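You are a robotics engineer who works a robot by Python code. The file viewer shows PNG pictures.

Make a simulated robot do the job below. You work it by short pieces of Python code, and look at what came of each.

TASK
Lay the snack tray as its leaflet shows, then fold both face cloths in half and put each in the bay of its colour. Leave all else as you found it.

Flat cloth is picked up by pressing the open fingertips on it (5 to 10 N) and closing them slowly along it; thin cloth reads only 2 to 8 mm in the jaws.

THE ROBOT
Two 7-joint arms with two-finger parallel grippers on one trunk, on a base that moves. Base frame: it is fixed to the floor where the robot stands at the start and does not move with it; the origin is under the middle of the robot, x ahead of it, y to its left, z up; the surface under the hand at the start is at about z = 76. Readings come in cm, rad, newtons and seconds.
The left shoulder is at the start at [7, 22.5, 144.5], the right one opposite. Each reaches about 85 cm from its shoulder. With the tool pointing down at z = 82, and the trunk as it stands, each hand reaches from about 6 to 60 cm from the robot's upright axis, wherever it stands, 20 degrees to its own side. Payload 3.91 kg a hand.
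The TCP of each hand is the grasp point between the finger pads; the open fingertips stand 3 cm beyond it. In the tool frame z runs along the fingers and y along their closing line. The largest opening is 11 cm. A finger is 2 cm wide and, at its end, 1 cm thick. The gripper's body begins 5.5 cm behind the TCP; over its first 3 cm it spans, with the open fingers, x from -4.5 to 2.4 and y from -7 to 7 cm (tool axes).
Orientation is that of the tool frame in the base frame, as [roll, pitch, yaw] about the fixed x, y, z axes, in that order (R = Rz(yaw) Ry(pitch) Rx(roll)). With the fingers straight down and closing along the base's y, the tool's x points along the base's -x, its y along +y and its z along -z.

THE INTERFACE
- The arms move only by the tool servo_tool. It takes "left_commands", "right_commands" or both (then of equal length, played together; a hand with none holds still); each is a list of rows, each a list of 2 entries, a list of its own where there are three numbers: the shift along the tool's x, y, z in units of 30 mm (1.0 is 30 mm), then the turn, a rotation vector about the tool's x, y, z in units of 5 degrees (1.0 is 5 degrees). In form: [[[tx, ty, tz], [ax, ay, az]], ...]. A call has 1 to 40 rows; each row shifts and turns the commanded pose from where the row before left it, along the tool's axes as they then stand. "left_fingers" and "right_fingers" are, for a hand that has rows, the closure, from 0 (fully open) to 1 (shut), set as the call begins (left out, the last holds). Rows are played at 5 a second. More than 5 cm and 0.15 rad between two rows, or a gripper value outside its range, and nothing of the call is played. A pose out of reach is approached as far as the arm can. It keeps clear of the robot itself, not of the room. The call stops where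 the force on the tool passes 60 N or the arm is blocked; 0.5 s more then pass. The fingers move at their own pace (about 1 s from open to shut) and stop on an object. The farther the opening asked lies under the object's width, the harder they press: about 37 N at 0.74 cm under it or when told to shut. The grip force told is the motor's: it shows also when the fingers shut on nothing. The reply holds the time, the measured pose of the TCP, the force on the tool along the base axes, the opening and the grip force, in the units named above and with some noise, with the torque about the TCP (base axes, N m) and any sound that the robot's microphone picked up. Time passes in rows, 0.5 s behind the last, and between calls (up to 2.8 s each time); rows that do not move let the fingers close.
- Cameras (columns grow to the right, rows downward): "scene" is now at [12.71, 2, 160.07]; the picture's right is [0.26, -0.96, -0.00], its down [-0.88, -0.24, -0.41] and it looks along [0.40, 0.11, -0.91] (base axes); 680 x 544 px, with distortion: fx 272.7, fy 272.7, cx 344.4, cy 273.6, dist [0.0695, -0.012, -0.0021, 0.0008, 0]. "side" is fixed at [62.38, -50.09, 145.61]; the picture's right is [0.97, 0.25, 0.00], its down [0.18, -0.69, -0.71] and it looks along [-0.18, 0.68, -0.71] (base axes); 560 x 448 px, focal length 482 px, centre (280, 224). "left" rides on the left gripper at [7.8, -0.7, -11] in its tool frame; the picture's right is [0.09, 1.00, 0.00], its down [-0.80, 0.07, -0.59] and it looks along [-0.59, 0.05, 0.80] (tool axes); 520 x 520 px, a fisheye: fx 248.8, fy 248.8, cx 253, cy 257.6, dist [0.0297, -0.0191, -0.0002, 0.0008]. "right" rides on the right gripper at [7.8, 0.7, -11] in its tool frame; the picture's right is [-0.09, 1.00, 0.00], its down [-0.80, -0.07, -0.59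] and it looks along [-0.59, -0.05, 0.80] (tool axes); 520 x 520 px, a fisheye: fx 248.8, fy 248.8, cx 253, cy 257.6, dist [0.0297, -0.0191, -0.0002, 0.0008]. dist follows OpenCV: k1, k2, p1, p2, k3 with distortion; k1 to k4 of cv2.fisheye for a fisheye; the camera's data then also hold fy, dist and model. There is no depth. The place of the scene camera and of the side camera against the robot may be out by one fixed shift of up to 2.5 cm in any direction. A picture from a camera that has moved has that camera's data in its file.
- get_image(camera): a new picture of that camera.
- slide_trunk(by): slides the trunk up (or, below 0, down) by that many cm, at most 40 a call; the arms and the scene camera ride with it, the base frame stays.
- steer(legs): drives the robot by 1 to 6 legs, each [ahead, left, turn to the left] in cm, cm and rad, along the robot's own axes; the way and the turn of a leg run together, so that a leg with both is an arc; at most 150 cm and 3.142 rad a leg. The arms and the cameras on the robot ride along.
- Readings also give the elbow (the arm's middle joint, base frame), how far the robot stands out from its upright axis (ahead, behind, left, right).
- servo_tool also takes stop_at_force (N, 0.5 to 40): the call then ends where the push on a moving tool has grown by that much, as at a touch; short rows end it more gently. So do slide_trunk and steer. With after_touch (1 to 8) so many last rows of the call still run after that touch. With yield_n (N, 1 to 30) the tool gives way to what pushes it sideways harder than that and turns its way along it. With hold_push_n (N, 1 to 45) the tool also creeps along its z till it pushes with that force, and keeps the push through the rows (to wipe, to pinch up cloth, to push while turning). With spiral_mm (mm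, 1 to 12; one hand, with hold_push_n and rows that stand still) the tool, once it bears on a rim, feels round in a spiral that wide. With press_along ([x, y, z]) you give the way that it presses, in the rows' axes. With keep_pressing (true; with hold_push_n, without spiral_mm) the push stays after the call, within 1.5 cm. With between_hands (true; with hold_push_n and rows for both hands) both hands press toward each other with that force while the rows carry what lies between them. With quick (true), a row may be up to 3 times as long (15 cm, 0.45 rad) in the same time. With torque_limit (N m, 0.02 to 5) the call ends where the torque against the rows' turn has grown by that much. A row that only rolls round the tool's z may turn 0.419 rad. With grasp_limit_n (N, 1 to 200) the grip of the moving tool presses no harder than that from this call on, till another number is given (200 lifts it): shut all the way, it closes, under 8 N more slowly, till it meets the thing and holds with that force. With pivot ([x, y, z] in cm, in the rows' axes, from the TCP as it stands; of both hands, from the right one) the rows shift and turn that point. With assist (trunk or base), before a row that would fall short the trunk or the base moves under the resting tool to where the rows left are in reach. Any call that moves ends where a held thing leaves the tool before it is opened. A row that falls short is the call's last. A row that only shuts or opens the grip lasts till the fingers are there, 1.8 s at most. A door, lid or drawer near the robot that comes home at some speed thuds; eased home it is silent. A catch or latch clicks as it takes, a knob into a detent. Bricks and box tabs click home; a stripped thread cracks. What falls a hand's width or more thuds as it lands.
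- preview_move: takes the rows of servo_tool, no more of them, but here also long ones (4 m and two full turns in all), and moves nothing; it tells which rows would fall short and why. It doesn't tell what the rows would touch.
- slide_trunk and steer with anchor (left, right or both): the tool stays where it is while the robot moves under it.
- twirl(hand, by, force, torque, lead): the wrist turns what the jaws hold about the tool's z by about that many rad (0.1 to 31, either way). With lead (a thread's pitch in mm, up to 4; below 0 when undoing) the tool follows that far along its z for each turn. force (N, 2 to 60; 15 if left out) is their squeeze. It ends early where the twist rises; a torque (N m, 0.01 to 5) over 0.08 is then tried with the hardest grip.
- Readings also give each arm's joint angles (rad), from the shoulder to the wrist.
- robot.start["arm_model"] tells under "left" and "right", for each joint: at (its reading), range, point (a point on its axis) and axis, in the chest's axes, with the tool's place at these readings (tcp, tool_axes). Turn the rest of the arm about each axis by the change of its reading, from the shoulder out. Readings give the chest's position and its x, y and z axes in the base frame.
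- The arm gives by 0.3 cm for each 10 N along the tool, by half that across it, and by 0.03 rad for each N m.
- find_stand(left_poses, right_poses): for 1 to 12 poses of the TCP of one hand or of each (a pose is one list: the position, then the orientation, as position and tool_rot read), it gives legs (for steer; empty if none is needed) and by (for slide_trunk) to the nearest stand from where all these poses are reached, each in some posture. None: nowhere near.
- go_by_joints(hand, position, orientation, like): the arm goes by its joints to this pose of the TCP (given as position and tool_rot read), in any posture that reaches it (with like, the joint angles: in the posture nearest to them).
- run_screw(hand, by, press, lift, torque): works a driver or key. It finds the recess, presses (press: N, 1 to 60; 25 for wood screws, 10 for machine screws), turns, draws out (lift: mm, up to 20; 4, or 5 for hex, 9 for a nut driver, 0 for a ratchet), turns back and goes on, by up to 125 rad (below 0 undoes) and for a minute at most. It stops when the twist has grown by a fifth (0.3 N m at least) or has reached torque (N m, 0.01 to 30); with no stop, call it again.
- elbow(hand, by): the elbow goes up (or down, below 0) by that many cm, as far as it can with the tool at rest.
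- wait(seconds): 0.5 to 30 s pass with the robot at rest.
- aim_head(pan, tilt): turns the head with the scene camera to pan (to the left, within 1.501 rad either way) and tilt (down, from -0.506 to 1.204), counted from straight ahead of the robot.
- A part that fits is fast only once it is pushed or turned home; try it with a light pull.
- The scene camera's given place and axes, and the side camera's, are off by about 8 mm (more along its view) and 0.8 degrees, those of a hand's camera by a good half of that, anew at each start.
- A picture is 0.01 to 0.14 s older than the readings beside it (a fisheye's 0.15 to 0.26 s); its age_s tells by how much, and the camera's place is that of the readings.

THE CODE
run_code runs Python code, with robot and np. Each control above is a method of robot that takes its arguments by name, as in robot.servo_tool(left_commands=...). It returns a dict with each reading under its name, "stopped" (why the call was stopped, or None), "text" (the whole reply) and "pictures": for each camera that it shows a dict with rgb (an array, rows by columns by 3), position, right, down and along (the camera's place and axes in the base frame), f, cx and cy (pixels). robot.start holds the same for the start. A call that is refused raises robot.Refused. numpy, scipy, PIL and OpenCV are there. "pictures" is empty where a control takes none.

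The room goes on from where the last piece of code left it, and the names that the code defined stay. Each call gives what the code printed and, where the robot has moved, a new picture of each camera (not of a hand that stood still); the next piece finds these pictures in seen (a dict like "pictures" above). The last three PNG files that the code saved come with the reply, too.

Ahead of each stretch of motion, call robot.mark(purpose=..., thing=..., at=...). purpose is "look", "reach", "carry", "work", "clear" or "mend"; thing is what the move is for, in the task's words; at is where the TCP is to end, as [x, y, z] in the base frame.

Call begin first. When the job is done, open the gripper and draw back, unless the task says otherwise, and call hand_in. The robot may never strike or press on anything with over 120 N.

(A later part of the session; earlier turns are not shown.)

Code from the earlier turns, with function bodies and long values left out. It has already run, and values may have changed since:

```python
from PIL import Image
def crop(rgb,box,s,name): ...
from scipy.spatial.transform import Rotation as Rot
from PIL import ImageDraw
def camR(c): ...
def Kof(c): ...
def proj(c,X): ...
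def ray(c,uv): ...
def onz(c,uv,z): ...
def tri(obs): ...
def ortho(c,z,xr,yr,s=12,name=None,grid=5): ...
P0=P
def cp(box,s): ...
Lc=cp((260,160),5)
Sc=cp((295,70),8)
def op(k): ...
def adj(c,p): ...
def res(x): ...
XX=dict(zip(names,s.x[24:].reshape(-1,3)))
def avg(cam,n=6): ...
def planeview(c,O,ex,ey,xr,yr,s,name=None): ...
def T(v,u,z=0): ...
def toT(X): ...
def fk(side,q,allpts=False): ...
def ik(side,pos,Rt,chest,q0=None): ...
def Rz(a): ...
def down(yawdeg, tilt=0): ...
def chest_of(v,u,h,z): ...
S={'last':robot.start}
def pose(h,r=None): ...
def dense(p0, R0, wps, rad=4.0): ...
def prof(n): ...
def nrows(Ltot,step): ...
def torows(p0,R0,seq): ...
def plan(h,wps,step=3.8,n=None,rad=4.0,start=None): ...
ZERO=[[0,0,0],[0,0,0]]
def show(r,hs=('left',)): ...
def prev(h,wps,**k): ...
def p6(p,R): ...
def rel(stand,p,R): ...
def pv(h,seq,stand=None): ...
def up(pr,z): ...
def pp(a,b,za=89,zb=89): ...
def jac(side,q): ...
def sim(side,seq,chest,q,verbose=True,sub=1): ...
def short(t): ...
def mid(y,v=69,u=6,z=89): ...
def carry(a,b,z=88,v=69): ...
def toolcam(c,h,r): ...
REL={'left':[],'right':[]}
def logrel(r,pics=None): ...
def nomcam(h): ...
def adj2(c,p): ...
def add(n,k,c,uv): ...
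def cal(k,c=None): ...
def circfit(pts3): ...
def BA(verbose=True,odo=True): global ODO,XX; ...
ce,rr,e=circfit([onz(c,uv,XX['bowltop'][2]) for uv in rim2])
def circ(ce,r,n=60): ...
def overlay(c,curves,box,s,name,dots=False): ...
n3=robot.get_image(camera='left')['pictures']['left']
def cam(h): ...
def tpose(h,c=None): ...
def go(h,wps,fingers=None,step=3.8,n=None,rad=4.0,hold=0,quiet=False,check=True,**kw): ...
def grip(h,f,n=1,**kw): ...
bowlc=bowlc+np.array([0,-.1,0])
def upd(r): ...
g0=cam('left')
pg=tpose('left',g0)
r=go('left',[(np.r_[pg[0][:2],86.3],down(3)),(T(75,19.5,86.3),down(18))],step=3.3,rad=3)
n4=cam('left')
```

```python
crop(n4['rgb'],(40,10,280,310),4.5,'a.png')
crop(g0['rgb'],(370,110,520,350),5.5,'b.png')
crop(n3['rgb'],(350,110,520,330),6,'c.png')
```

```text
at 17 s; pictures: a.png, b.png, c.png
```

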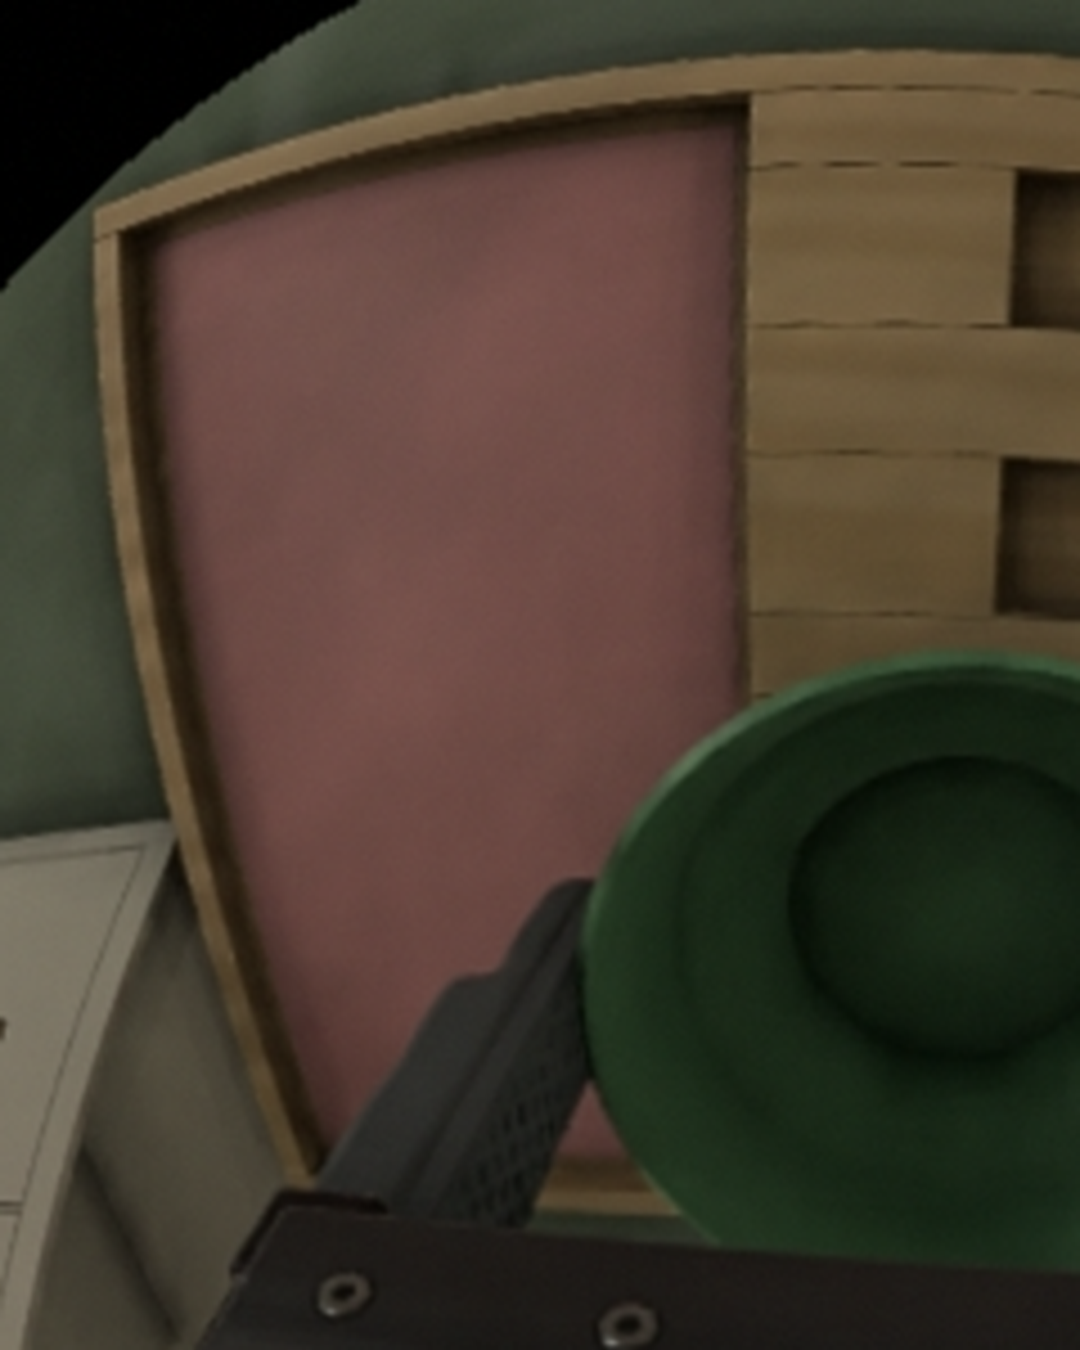

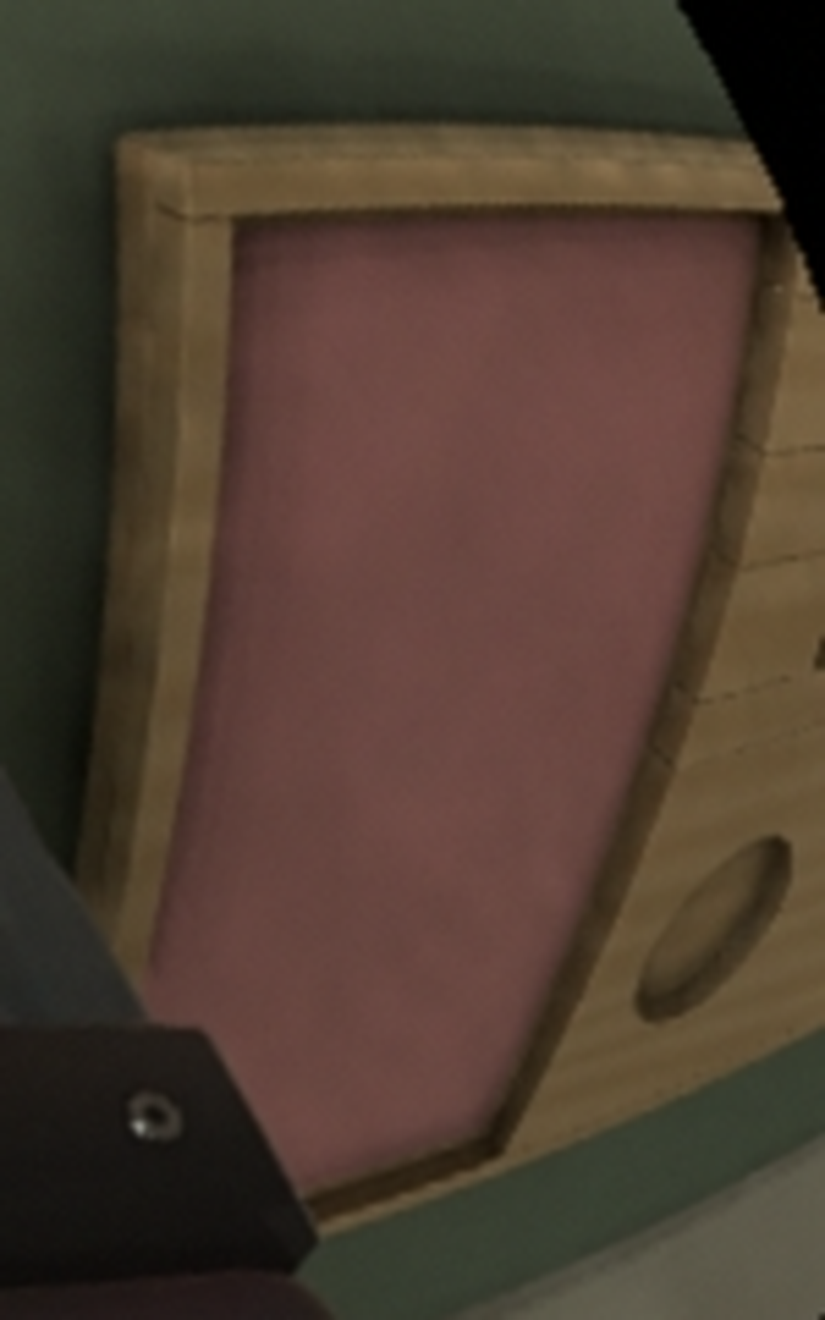

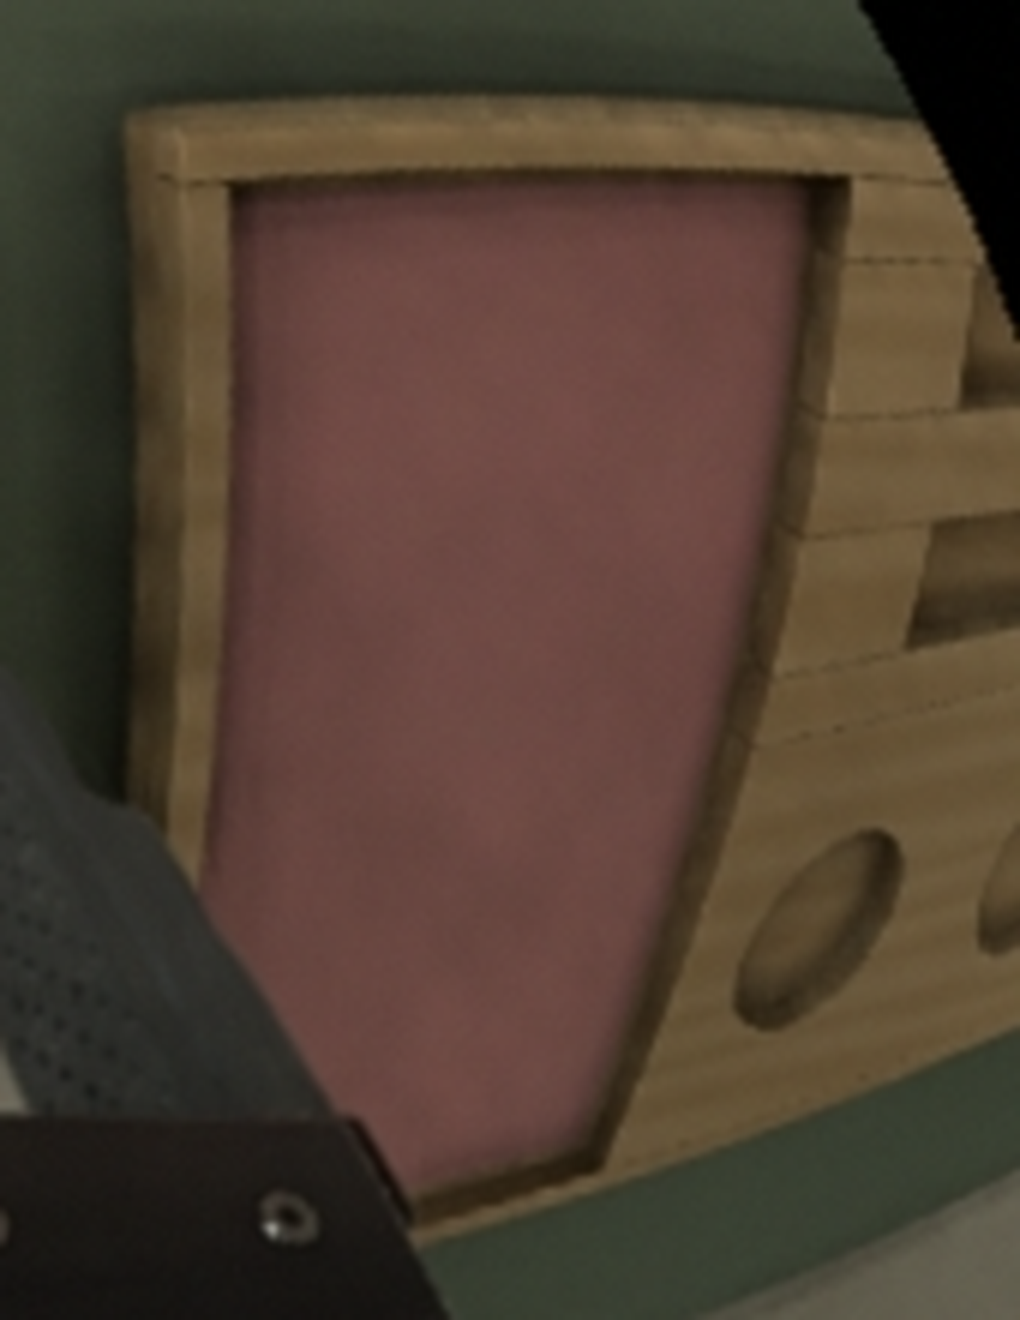

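```python
a=cp((260,0),4.5); b=cp((40,10),4.5); c_=cp((370,110),5.5); d_=cp((350,110),6)
for n,xy in dict(slot1NR=(25,213),slot1FR=(20,371),slot1NL=(716,358),slot1FL=(698,494),slot2NR=(12,501),slot2FR=(6,657),slot2NL=(675,605),slot2FL=(647,738),bbayNR=(880,368),bbayFR=(620,1253),bbayFL=(917,1250)).items(): add(n,'left',n4,a(*xy))
for n,xy in dict(pbayNR=(118,232),pbayNL=(750,92),leafIn=(144,846)).items(): add(n,'left',n4,b(*xy))
for n,xy in dict(pbayNR=(232,216),pbayFL=(501,1157),cuprec=(714,928)).items(): add(n,'left',g0,c_(*xy))
for n,xy in dict(pbayNR=(228,182),pbayNL=(852,176),pbayFL=(602,1170),slot1NR=(974,262),slot1FR=(960,409),slot2NR=(927,524),slot2FR=(904,649),cuprec=(818,927)).items(): add(n,'left',n3,d_(*xy))
add('slot1FL','left',P0['left'],Lc(982,280)); add('slot2FL','left',P0['left'],Lc(959,406)); add('bbayNR','left',P0['left'],Lc(1086,143))
add('slot1FL','side',P0['side'],Sc(298,372)); add('slot2FL','side',P0['side'],Sc(458,360))
BA()
print(nomcam('left')['position'],len(REL['left']),np.std([x[0] for x in REL['left']],0))
ZT=np.mean([XX[n][2] for n in XX if n.startswith(('slot','pbay'))]); print(ZT)
ce,rr,e=circfit([onz(cal('left',n4),a(*p),ZT) for p in[(372,980),(430,930),(500,909),(560,925),(595,970),(602,1020),(575,1085),(520,1140)]]); print('bowlrec',toT(ce),rr,e); brec=ce
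overlay(cal('left',n4),[circ(ce,rr),circ(tpose('left',n4)[0]+[0,0,-1.2],5.0)],(150,130,420,310),4.5,'a.png')
```

```text
left [-0.17 -0.06  0.11] [ 0.43 -0.36  0.03]
right [ 0.11 -0.12 -0.68] [-0.16  0.12 -0.09]
side [-0.26  1.42  0.74] [ 0.09 -0.55 -0.19]
scene [ 0.58 -0.08  0.85] [-0.33 -0.22 -0.35]
cost 62.72044396986418 tip [0.97 2.98] odo [-0.08  0.05] 0.03445092769745941
lidhole [45.66 -8.   77.5 ] le:0.1 ri:0.2 si:0.4 sc:0.4 sc:0.6
strawL [ 50.53 -14.99  77.  ] le:0.2 ri:0.2 si:0.3 sc:0.6 le:0.3 sc:0.4 le:0.3
strawR [ 50.55 -26.57  76.1 ] le:0.4 ri:0.5 si:0.8 sc:0.4 le:0.5 sc:0.8 le:0.5
collar [ 50.56 -19.75  76.6 ] le:0.3 si:0.4 sc:0.2 le:0.6 sc:0.4 le:0.4
pinkFR [54.17  2.84 75.73] le:0.2 ri:0.3 si:0.7 sc:0.5 sc:0.6
pinkNR [34.44  3.56 75.6 ] le:0.1 ri:0.2 sc:0.3
pinkFL [54.71 22.43 75.94] le:0.1 ri:0.2
pinkNL [35.21 23.37 75.46] le:0.3 si:0.7
blueFL [54.19 47.66 75.48] si:0.5 sc:1.9
tabNR [ 30.61 -41.33  74.6 ] ri:0.3 si:0.1 sc:1.0
pbayNR [61.77  3.36 77.64] le:0.8 si:0.4 sc:0.7 le:0.4 le:0.2 le:2.2 le:0.7
pbayNL [61.73 15.6  77.55] le:1.5 si:0.4 ri:0.3 sc:0.6 le:0.5 le:0.5
bowlrec [78.08 30.6  77.38] le:0.6 si:0.3 sc:0.4 sc:0.2
slot1NL [63.07 32.45 77.55] le:0.1 si:0.5 le:0.2
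slot2NL [68.09 32.43 77.59] le:0.3 si:0.2 sc:0.3 le:0.0
slot1NR [63.1  19.85 77.51] le:0.0 si:0.5 le:0.1 le:0.2
slot2NR [68.12 19.88 77.47] le:0.2 si:0.5 sc:1.3 le:0.1 le:0.9
bbayFR [84.16 37.18 77.18] le:1.0 si:0.2 sc:0.3 sc:0.9 le:0.7
bbayFL [83.8  48.86 77.64] le:1.3 si:1.0 sc:0.6 le:0.6
cuptop [ 40.58 -28.85  83.05] ri:0.1 si:0.2 sc:0.3
bowltop [ 63.34 -16.34  79.57] si:0.4 sc:0.3 le:0.3 sc:0.6
leafBR [ 74.74 -40.38  76.52] si:0.0 sc:0.0
leafBL [74.82  1.84 76.19] le:0.4 si:0.6 le:0.6
pbayFL [83.75 15.52 77.77] le:0.9 si:0.3 sc:0.5 le:1.1 le:0.4 le:0.7
cuprec [78.1  20.52 77.42] sc:0.2 si:0.7 le:0.9 le:0.7
leafIn [75.14  0.91 76.9 ] le:0.6 le:0.6 le:0.1
trayNRb [61.16  2.67 75.96] le:0.4 le:0.2 si:0.6 le:0.2
tineL [ 68.72 -26.95  76.17] le:0.3 le:0.6 si:0.3
slot1FR [65.87 19.89 77.63] le:0.3 le:0.4
slot1FL [65.84 32.5  77.53] le:0.2 le:0.2 si:0.5
slot2FR [70.83 19.9  77.61] le:0.1 le:0.1
slot2FL [70.87 32.55 77.48] le:0.1 le:0.2 si:0.5
bbayNR [61.68 36.83 77.37] le:0.0 le:0.0
[  7.75  -0.65 -11.05] 4 [0.1  0.11 0.05]
77.57539745429717
bowlrec [77.98 30.46 77.58] 3.099436085936463 0.04101923492726147
at 17 s; pictures: a.png
```

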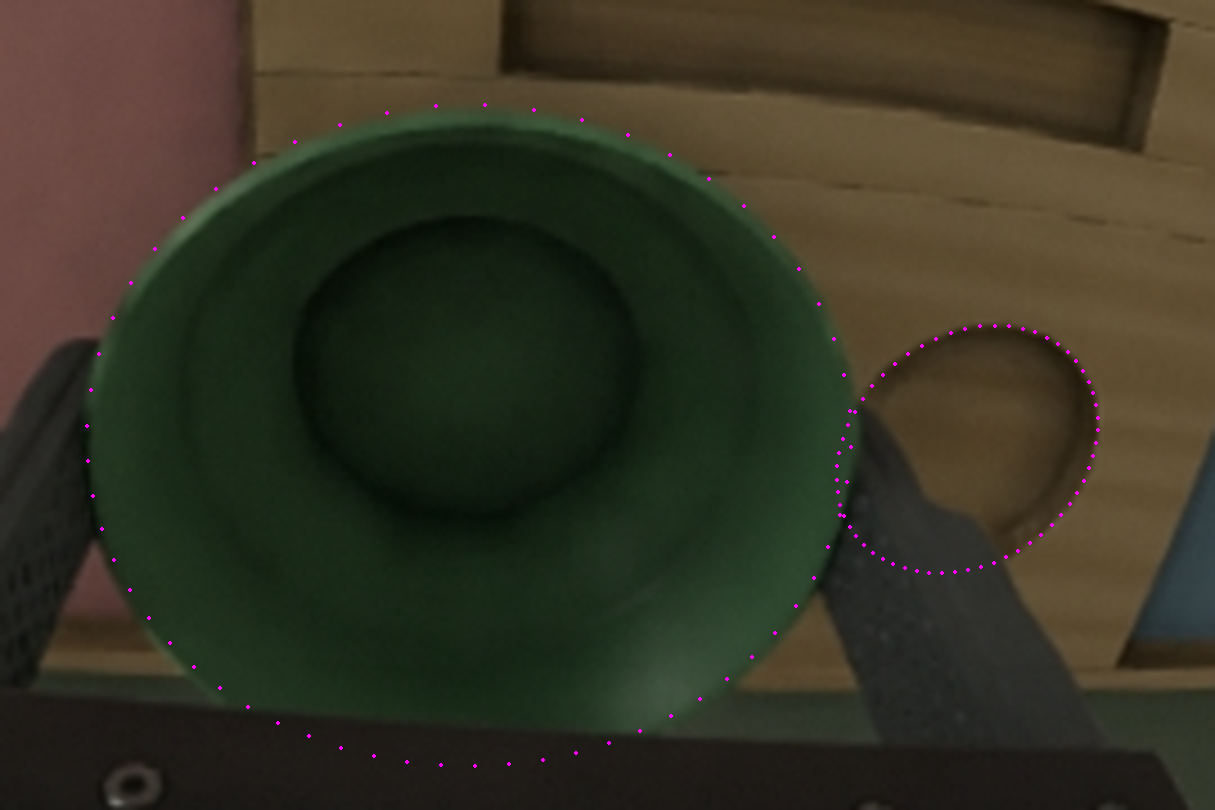

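```python
tb=T(78.0,30.42)
r=go('left',[(tb+[0,0,85.5],down(24)),(tb+[0,0,83.3],down(24))],step=2.8,rad=2)
r=go('left',[(tb+[0,0,81.0],down(24))],step=0.4,stop_at_force=3)
```

```text
t 19.1 stopped None
left T [77.99 30.43 83.32] rpy [-179.9    0.3 -155.9] F [1.2, -0.2, -1.1] M [-0.01, 0.0, 0.03] w 9.9 g 14.2 q [0.122, 0.295, 1.127, 1.087, -0.098, -1.396, -0.368]
["left joints allow a turn about the tool's z of: [4.712, -5.76]"] chest z 138.2
t 21.0 stopped stopped in row 7 (left hand): the force on the tool changed by as much as was asked; the commanded pose now lies on the row's line, as far along as the tool got
left T [77.95 30.49 82.06] rpy [ 179.8   -0.1 -155.9] F [0.4, 0.7, 0.1] M [0.01, -0.01, 0.0] w 9.9 g 13.6 q [0.126, 0.314, 1.112, 1.026, -0.091, -1.36, -0.365]
["left joints allow a turn about the tool's z of: [4.712, -5.585]", "stopped in row 7 (left hand): the force on the tool changed by as much as was asked; the commanded pose now lies on the row's line, as far along as the tool got"] chest z 138.15
at 21 s; pictures: scene, left, side
```

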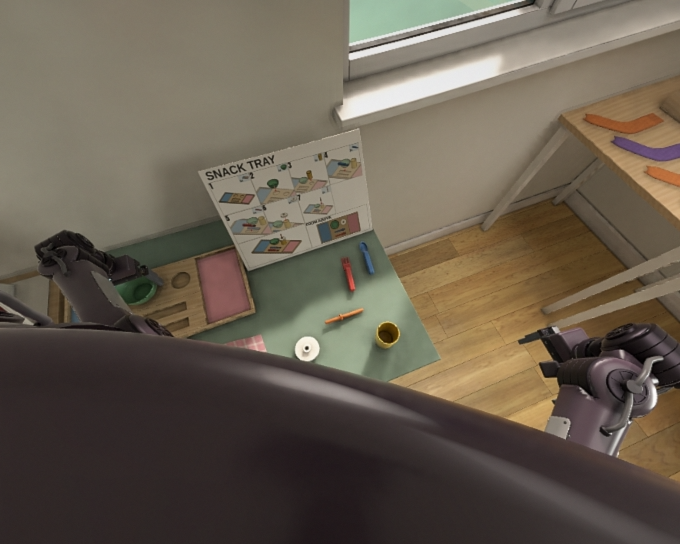

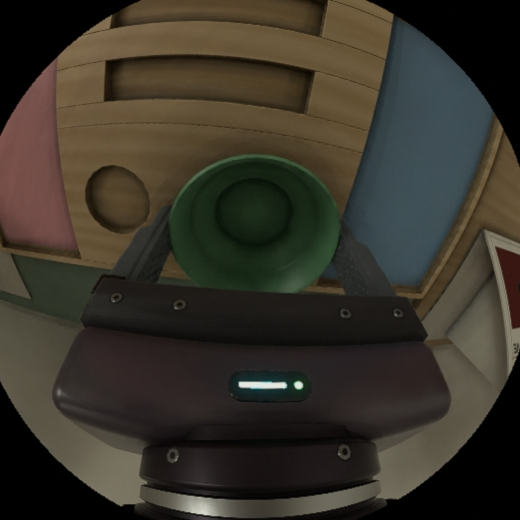

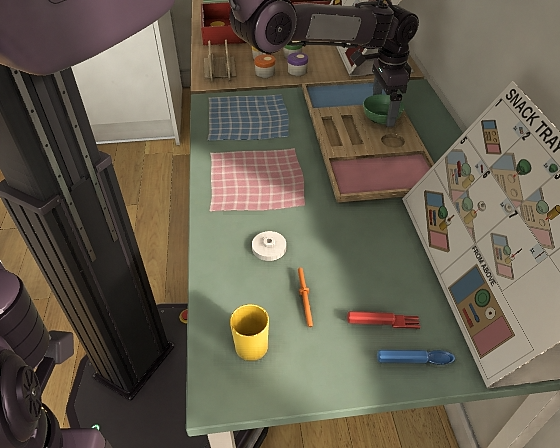

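```python
n5=cam('left'); print(toT(tpose('left',n5)[0]),toT(pg[0]))
c=cal('left',n5); cr=XX['cuprec'].copy(); cr[2]=ZT
overlay(c,[circ(cr,2.75,30),circ(cr-[0,0,.7],2.75,30)],(70,150,170,250),10,'a.png')
rect=lambda ns,dz:np.vstack([np.linspace(np.r_[XX[a_][:2],ZT+dz],np.r_[XX[b_][:2],ZT+dz],12) for a_,b_ in zip(ns,ns[1:]+ns[:1])])
sl=['slot2NR','slot2NL','slot2FL','slot2FR']
overlay(c,[rect(sl,0),rect(sl,-.7)],(90,40,330,130),6,'b.png')
crop(seen['side']['rgb'],(340,80,430,160),10,'c.png')
```

```text
[77.98 30.41 82.06] [65.24 -7.59 80.8 ]
at 21 s; pictures: a.png, b.png, c.png
```

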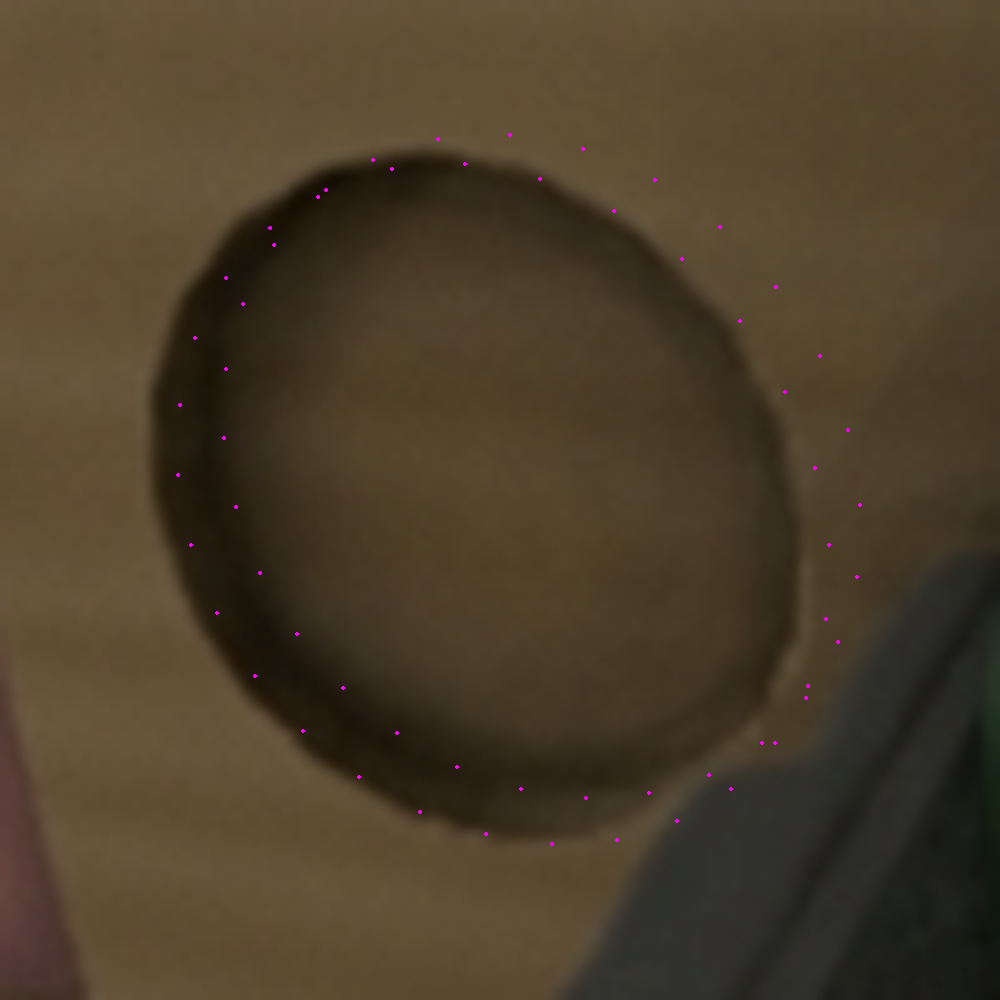

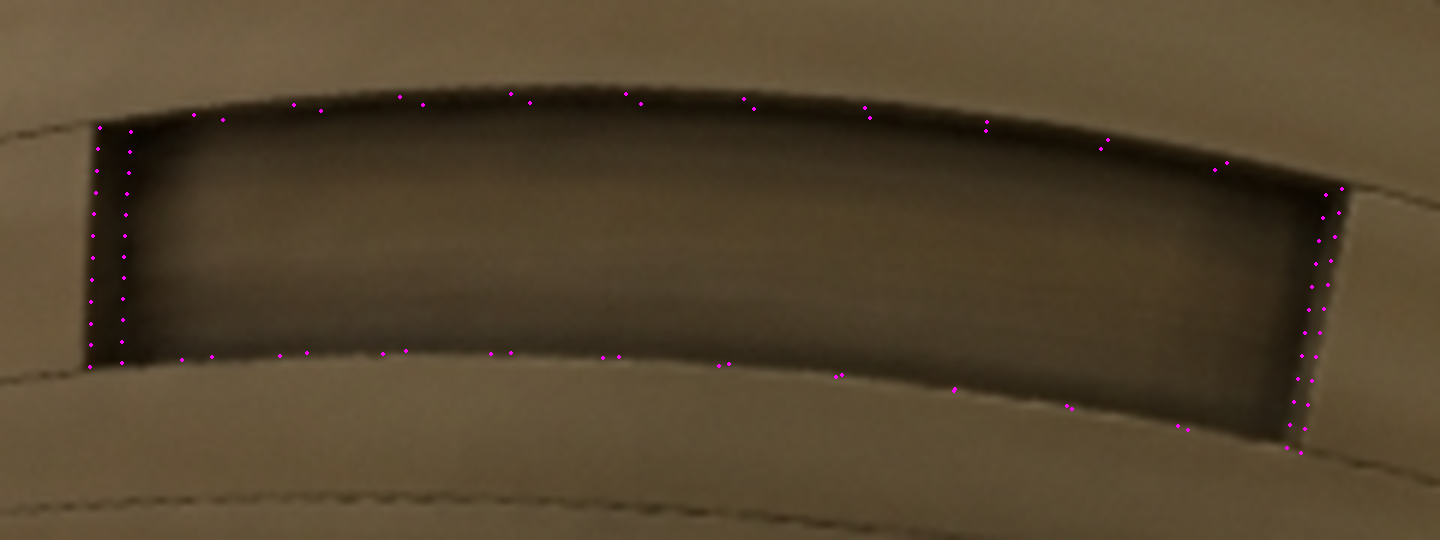

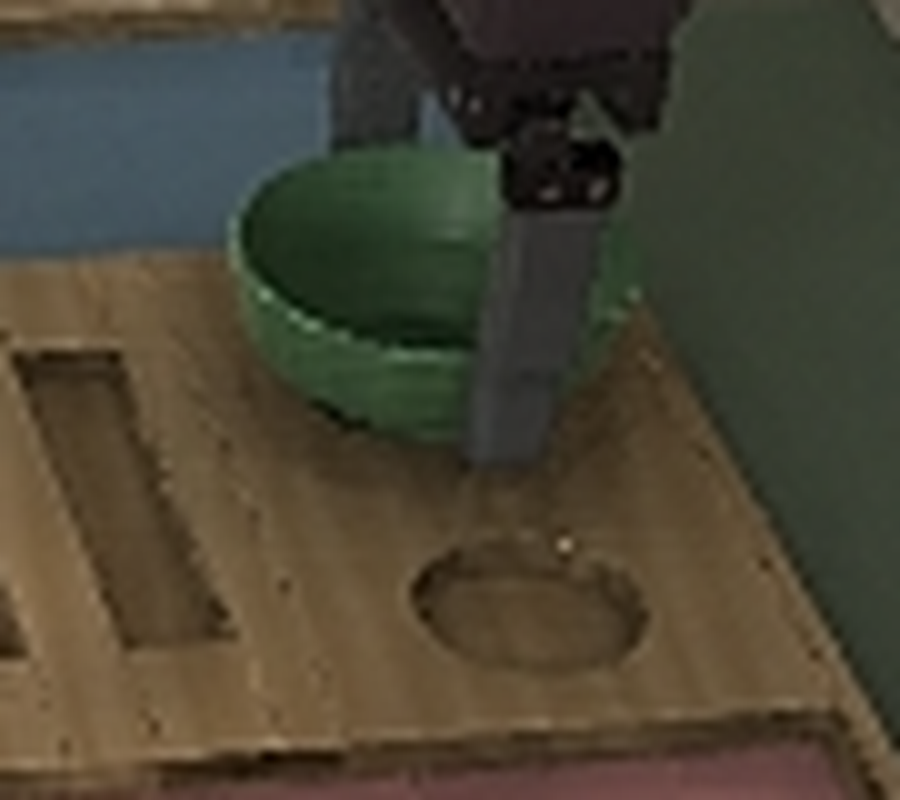

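```python
robot.mark(purpose='clear',thing='bowl',at=(tb+[0,0,87]).tolist())
r=grip('left',0)
n6=cam('left')
cupc=XX['cuptop'].copy()
rows=plan('left',[(tb+[0,0,87.5],down(24)),(T(52,-5,89),down(0)),(np.r_[cupc[:2],89],down(-25))],start=tpose('left'))
print(len(rows),robot.preview_move(left_commands=rows)['text'])
p,_=tpose('left',n6)
overlay(cal('left',n6),[circ(p+[0,0,-1.2],5.0)],(150,130,420,310),4.5,'a.png')
```

```text
t 21.5 stopped None
left T [77.93 30.48 82.04] rpy [ 179.7   -0.2 -155.9] F [0.8, 0.9, 1.4] M [0.0, -0.02, -0.01] w 11.0 g 0.0 q [0.126, 0.314, 1.11, 1.025, -0.091, -1.36, -0.365]
["left joints allow a turn about the tool's z of: [4.712, -5.585]"] chest z 138.16
23 every row is in reach
at 22 s; pictures: scene, left, side, a.png
```

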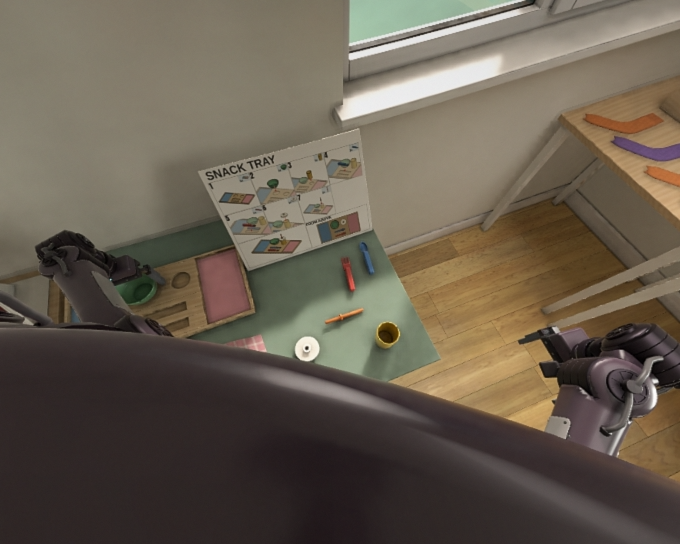

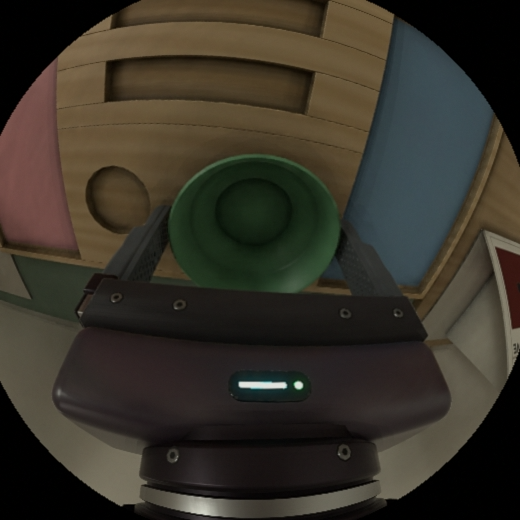

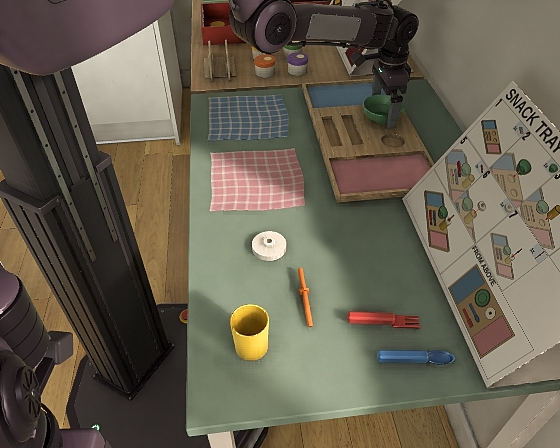

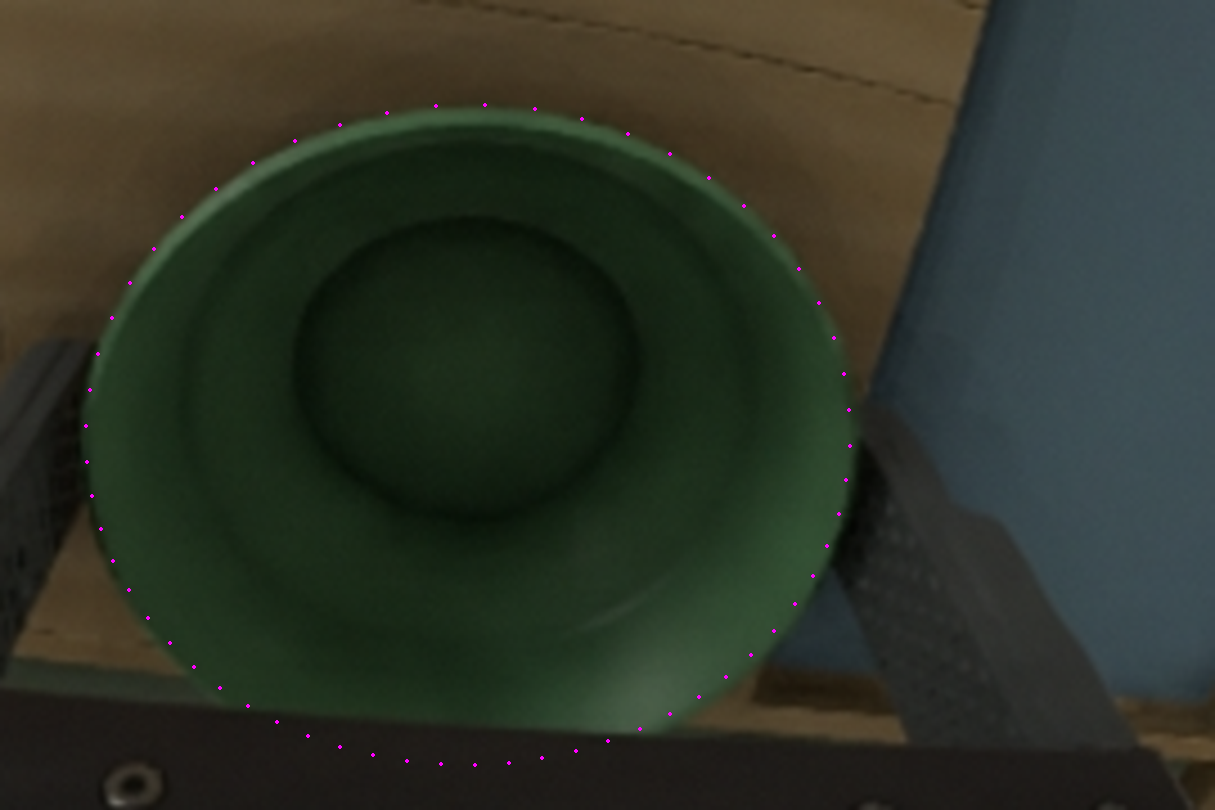

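```python
robot.mark(purpose='reach',thing='cup',at=[*cupc[:2],84.0])
r=go('left',[(tb+[0,0,87.5],down(24)),(T(52,-5,89),down(0)),(np.r_[cupc[:2],88],down(-25))],step=4.2,rad=3)
n7=cam('left')
overlay(cal('left',n7),[circ(cupc,2.85,40)],(170,110,340,280),7,'a.png')
```

```text
t 27.5 stopped None
left T [ 40.42 -28.57  88.11] rpy [179.8   0.3 154.8] F [0.4, -0.6, 0.0] M [-0.01, 0.02, -0.01] w 11.0 g 0.1 q [0.038, 0.0, -1.065, 1.574, 0.969, -1.604, -0.084]
["left joints allow a turn about the tool's z of: [4.887, -3.491]"] chest z 138.22
at 28 s; pictures: scene, left, side, a.png
```

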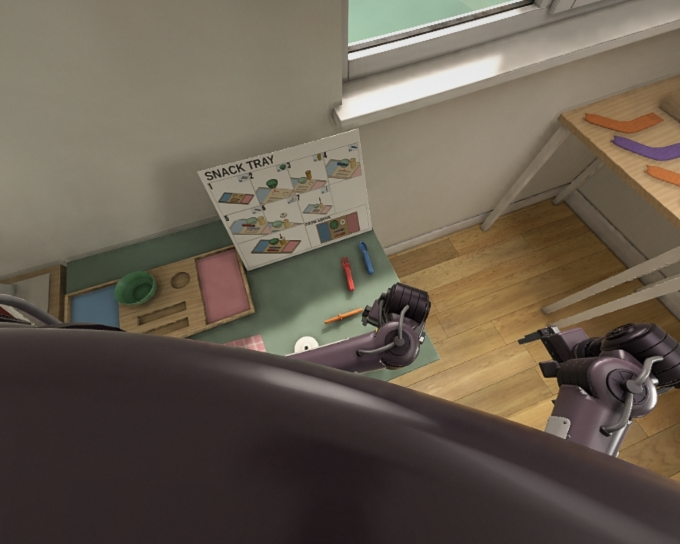

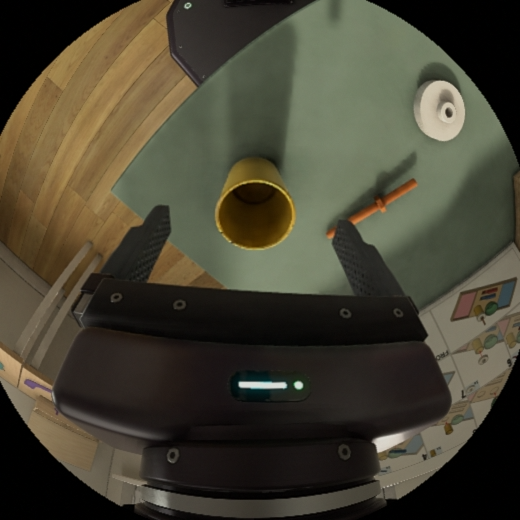

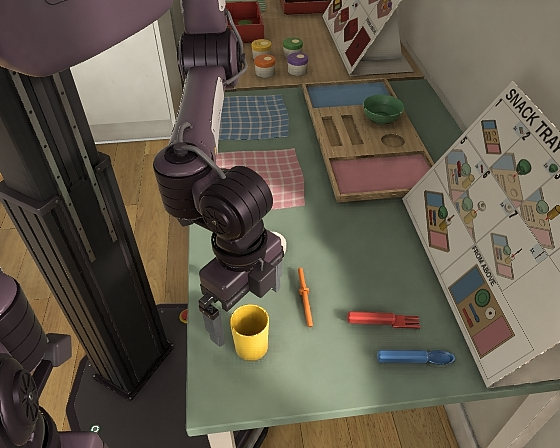

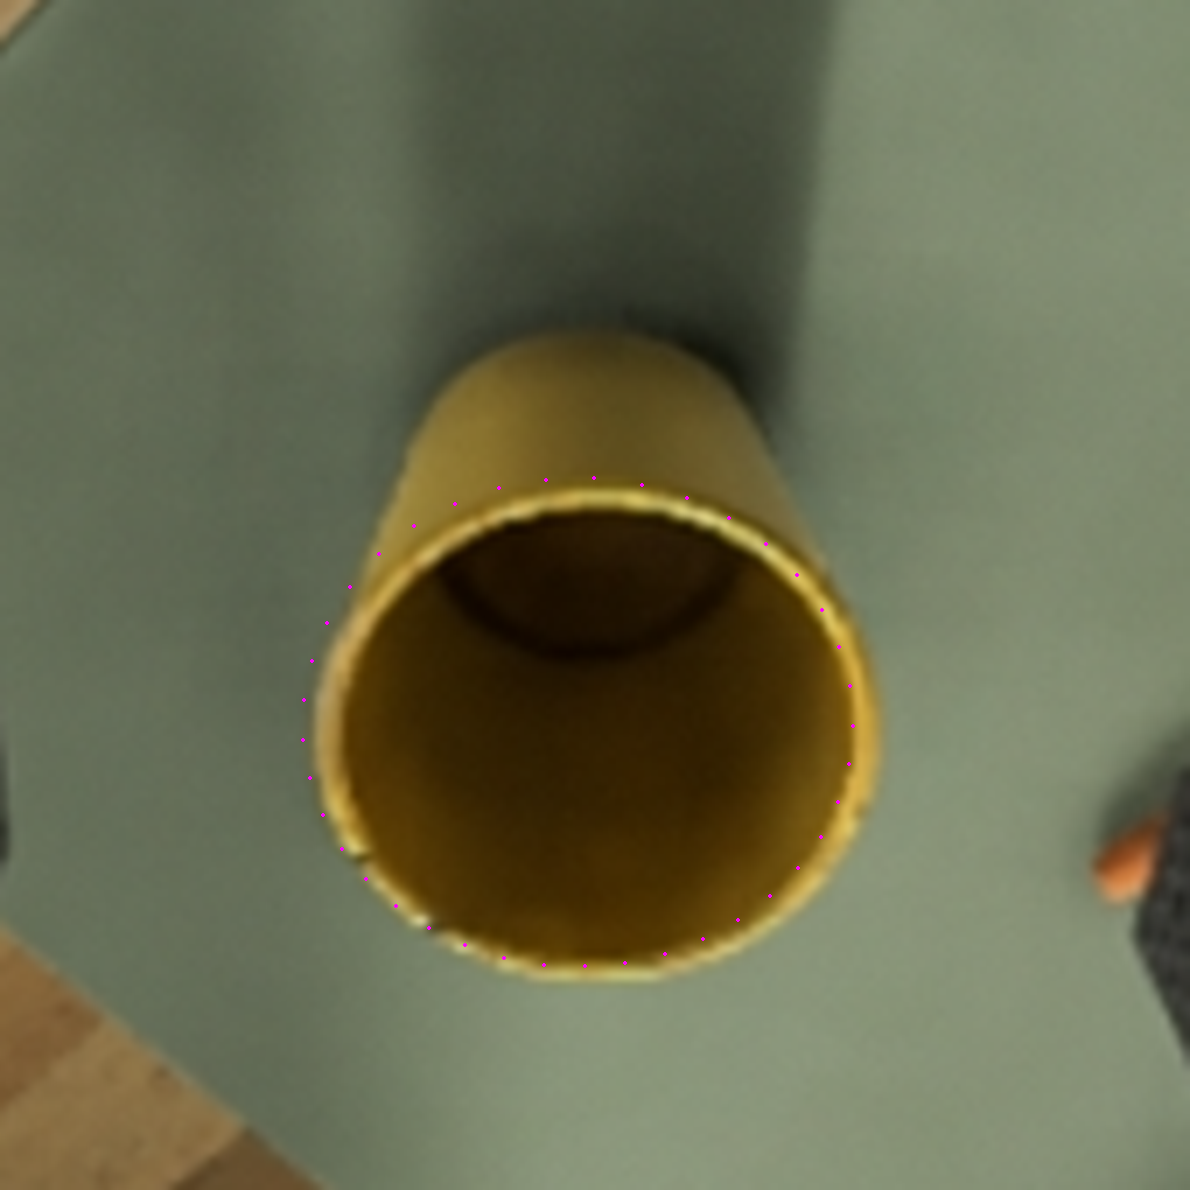

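```python
a=cp((170,110),7)
crim=[a(*p) for p in[(315,725),(880,735),(598,486),(598,983),(385,580),(815,570),(380,890),(815,893)]]
ce,rr,e=circfit([onz(cal('left',n7),uv,cupc[2]) for uv in crim]); print(toT(ce),rr,e)
add('cuptop','left',n7,proj(cal('left',n7),ce)); add('strawR','left',n7,a(1108,880))
b=cp((70,150),10)
rrim=[b(*p) for p in[(151,420),(415,150),(802,560),(540,838),(230,245),(640,230),(255,700),(750,715)]]
ce2,rr,e=circfit([onz(cal('left',n5),uv,ZT) for uv in rrim]); print(toT(ce2),rr,e)
add('cuprec','left',n5,proj(cal('left',n5),ce2))
b=cp((90,40),6)
for n,xy in dict(slot2NR=(93,123),slot2FR=(82,371),slot2NL=(1352,185),slot2FL=(1303,449)).items(): add(n,'left',n5,b(*xy))
BA(False)
ZT=np.mean([XX[n][2] for n in XX if n.startswith(('slot','pbay'))]); print(ZT,toT(XX['cuptop']),toT(XX['cuprec']))
cupc,rr,e=circfit([onz(cal('left',n7),uv,XX['cuptop'][2]) for uv in crim]); print(toT(cupc),rr,e)
crec,rr,e=circfit([onz(cal('left',n5),uv,ZT) for uv in rrim]); print(toT(crec),rr,e)
r=go('left',[(np.r_[cupc[:2],83.8],down(-25))],step=1.5,fingers=0.25)
r=grip('left',1,grasp_limit_n=15)
g1=cam('left'); pg=tpose('left',g1); print(toT(pg[0]))
overlay(cal('left',g1),[circ(np.r_[pg[0][:2],cupc[2]],2.9,40)],(170,130,340,300),7,'a.png')
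```

```text
[ 40.85 -28.77  83.05] 2.927701771159074 0.02036245613898634
[78.03 20.3  77.58] 2.756752506506507 0.040763081157463035
left [-0.21 -0.07  0.13] [ 0.44 -0.49 -0.04]
right [ 0.34 -0.06 -0.61] [-0.22  0.13 -0.03]
side [0.01 1.55 1.16] [-0.03 -0.44 -0.2 ]
scene [ 0.71 -0.19  1.09] [-0.27 -0.08 -0.34]
cost 72.00155385193762 tip [0.97 2.98] odo [ 0.02 -0.12] 0.16347277111150196
77.62017356250747 [ 40.79 -28.75  83.12] [77.99 20.35 77.62]
[ 40.82 -28.75  83.12] 2.9114299760214664 0.019872179660640598
[78.   20.35 77.62] 2.738316110734988 0.03980972114377538
t 29.3 stopped None
left T [ 40.97 -28.9   83.83] rpy [-179.6   -0.2  154.8] F [0.3, 0.5, 0.1] M [0.03, 0.05, 0.0] w 8.32 g 0.1 q [-0.063, -0.12, -0.88, 1.426, 0.894, -1.419, -0.188]
["left joints allow a turn about the tool's z of: [6.109, 0.0]"] chest z 138.27
t 31.4 stopped None
left T [ 40.94 -28.9   83.79] rpy [-179.7   -0.1  154.9] F [0.2, 0.0, 1.1] M [0.03, 0.01, 0.0] w 5.68 g 14.2 q [-0.061, -0.12, -0.881, 1.424, 0.894, -1.417, -0.187]
["left joints allow a turn about the tool's z of: [6.109, 0.0]"] chest z 138.24
[ 41.01 -28.81  83.77]
at 31 s; pictures: scene, left, side, a.png
```

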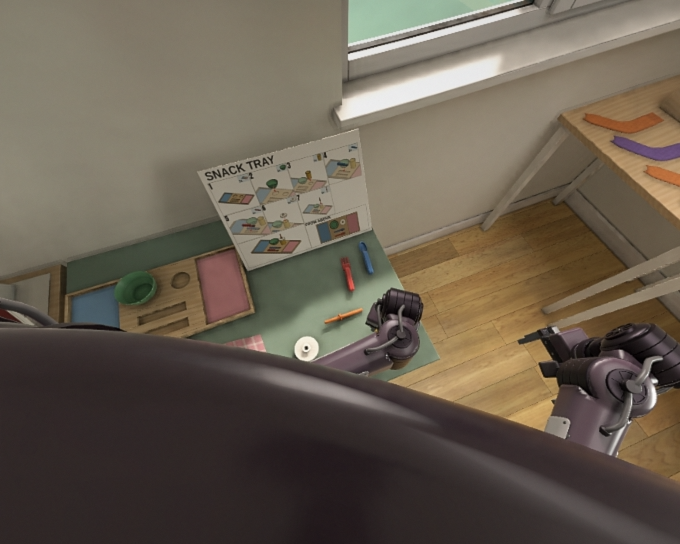

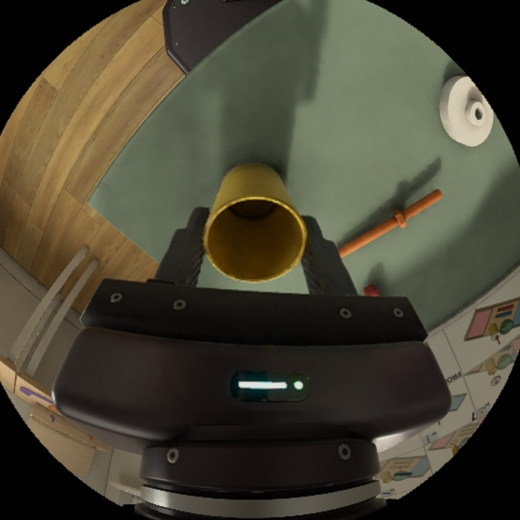

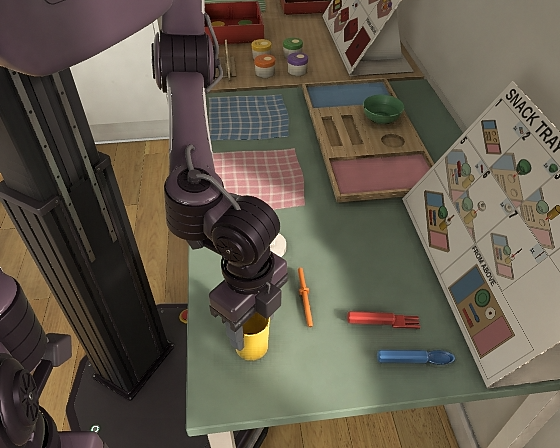

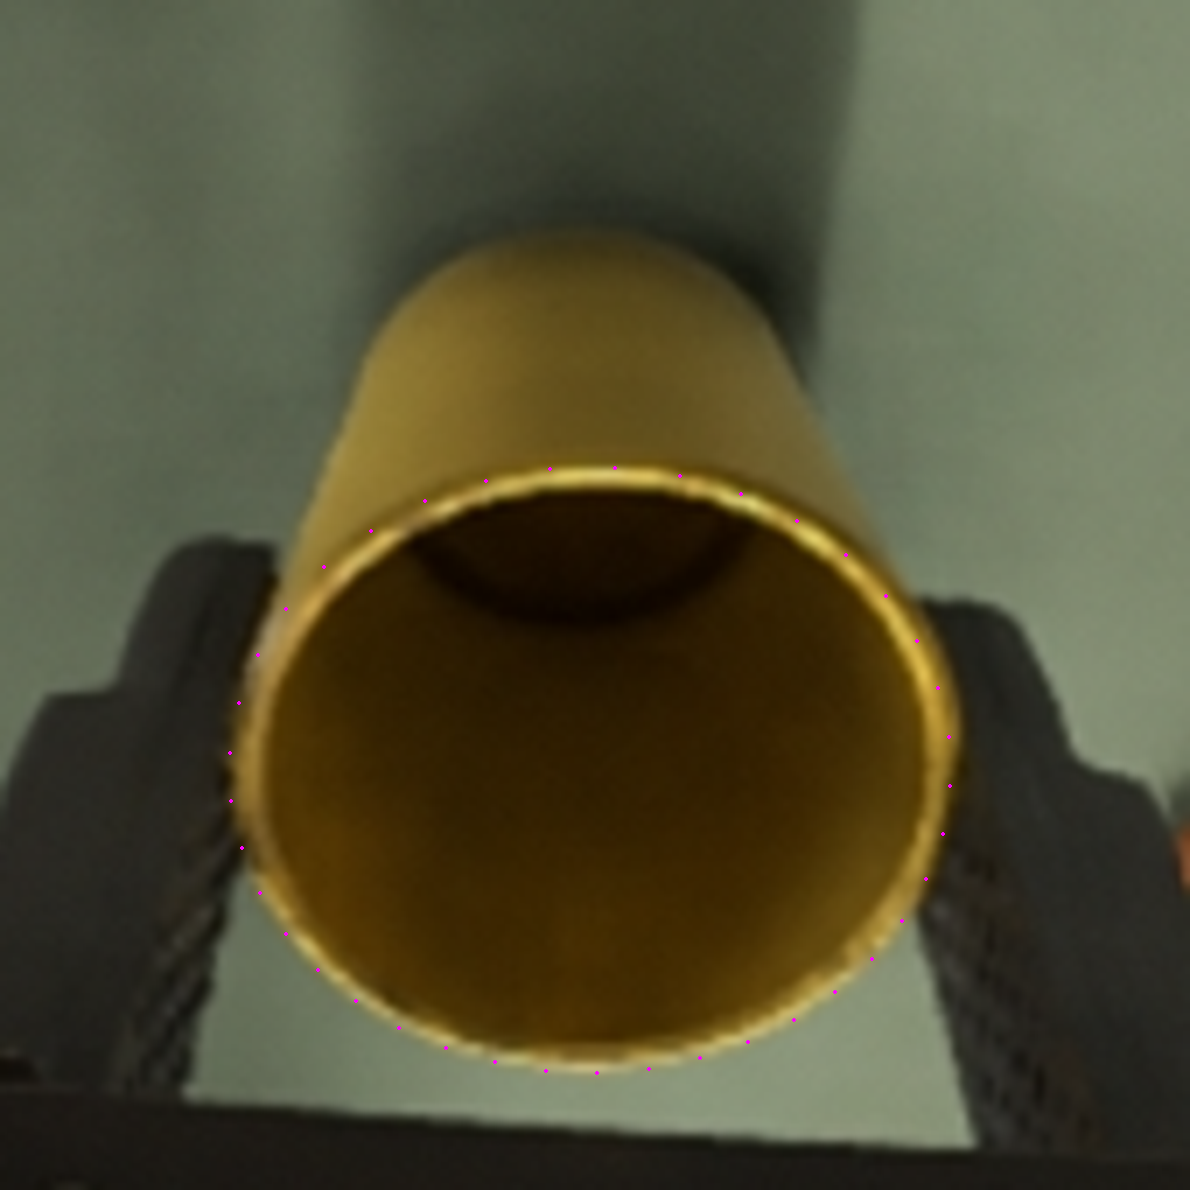

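```python
robot.mark(purpose='carry',thing='cup',at=[*crec[:2],85.0])
r=go('left',[(np.r_[pg[0][:2],88.8],down(-25)),(np.r_[crec[:2],88.8],down(21)),(np.r_[crec[:2],86.6],down(21))],step=4.0,rad=3)
n8=cam('left'); p,R=tpose('left',n8); print(toT(p),np.degrees(Rot.from_matrix(R@down(21).T).as_rotvec()))
overlay(cal('left',n8),[circ(p+[0,0,-.65],2.9,40),circ(crec,2.75,40)],(170,130,340,300),7,'a.png')
```

```text
t 36.3 stopped None
left T [77.86 20.23 86.53] rpy [-179.9    0.  -159.2] F [-0.4, 0.0, -0.7] M [0.0, -0.01, 0.01] w 5.68 g 13.5 q [0.185, 0.134, 0.843, 1.302, 0.784, -1.504, -1.007]
["left joints allow a turn about the tool's z of: [4.887, -5.934]"] chest z 138.24
[77.86 20.21 86.66] [-0.09 -0.11 -0.27]
at 36 s; pictures: scene, left, side, a.png
```

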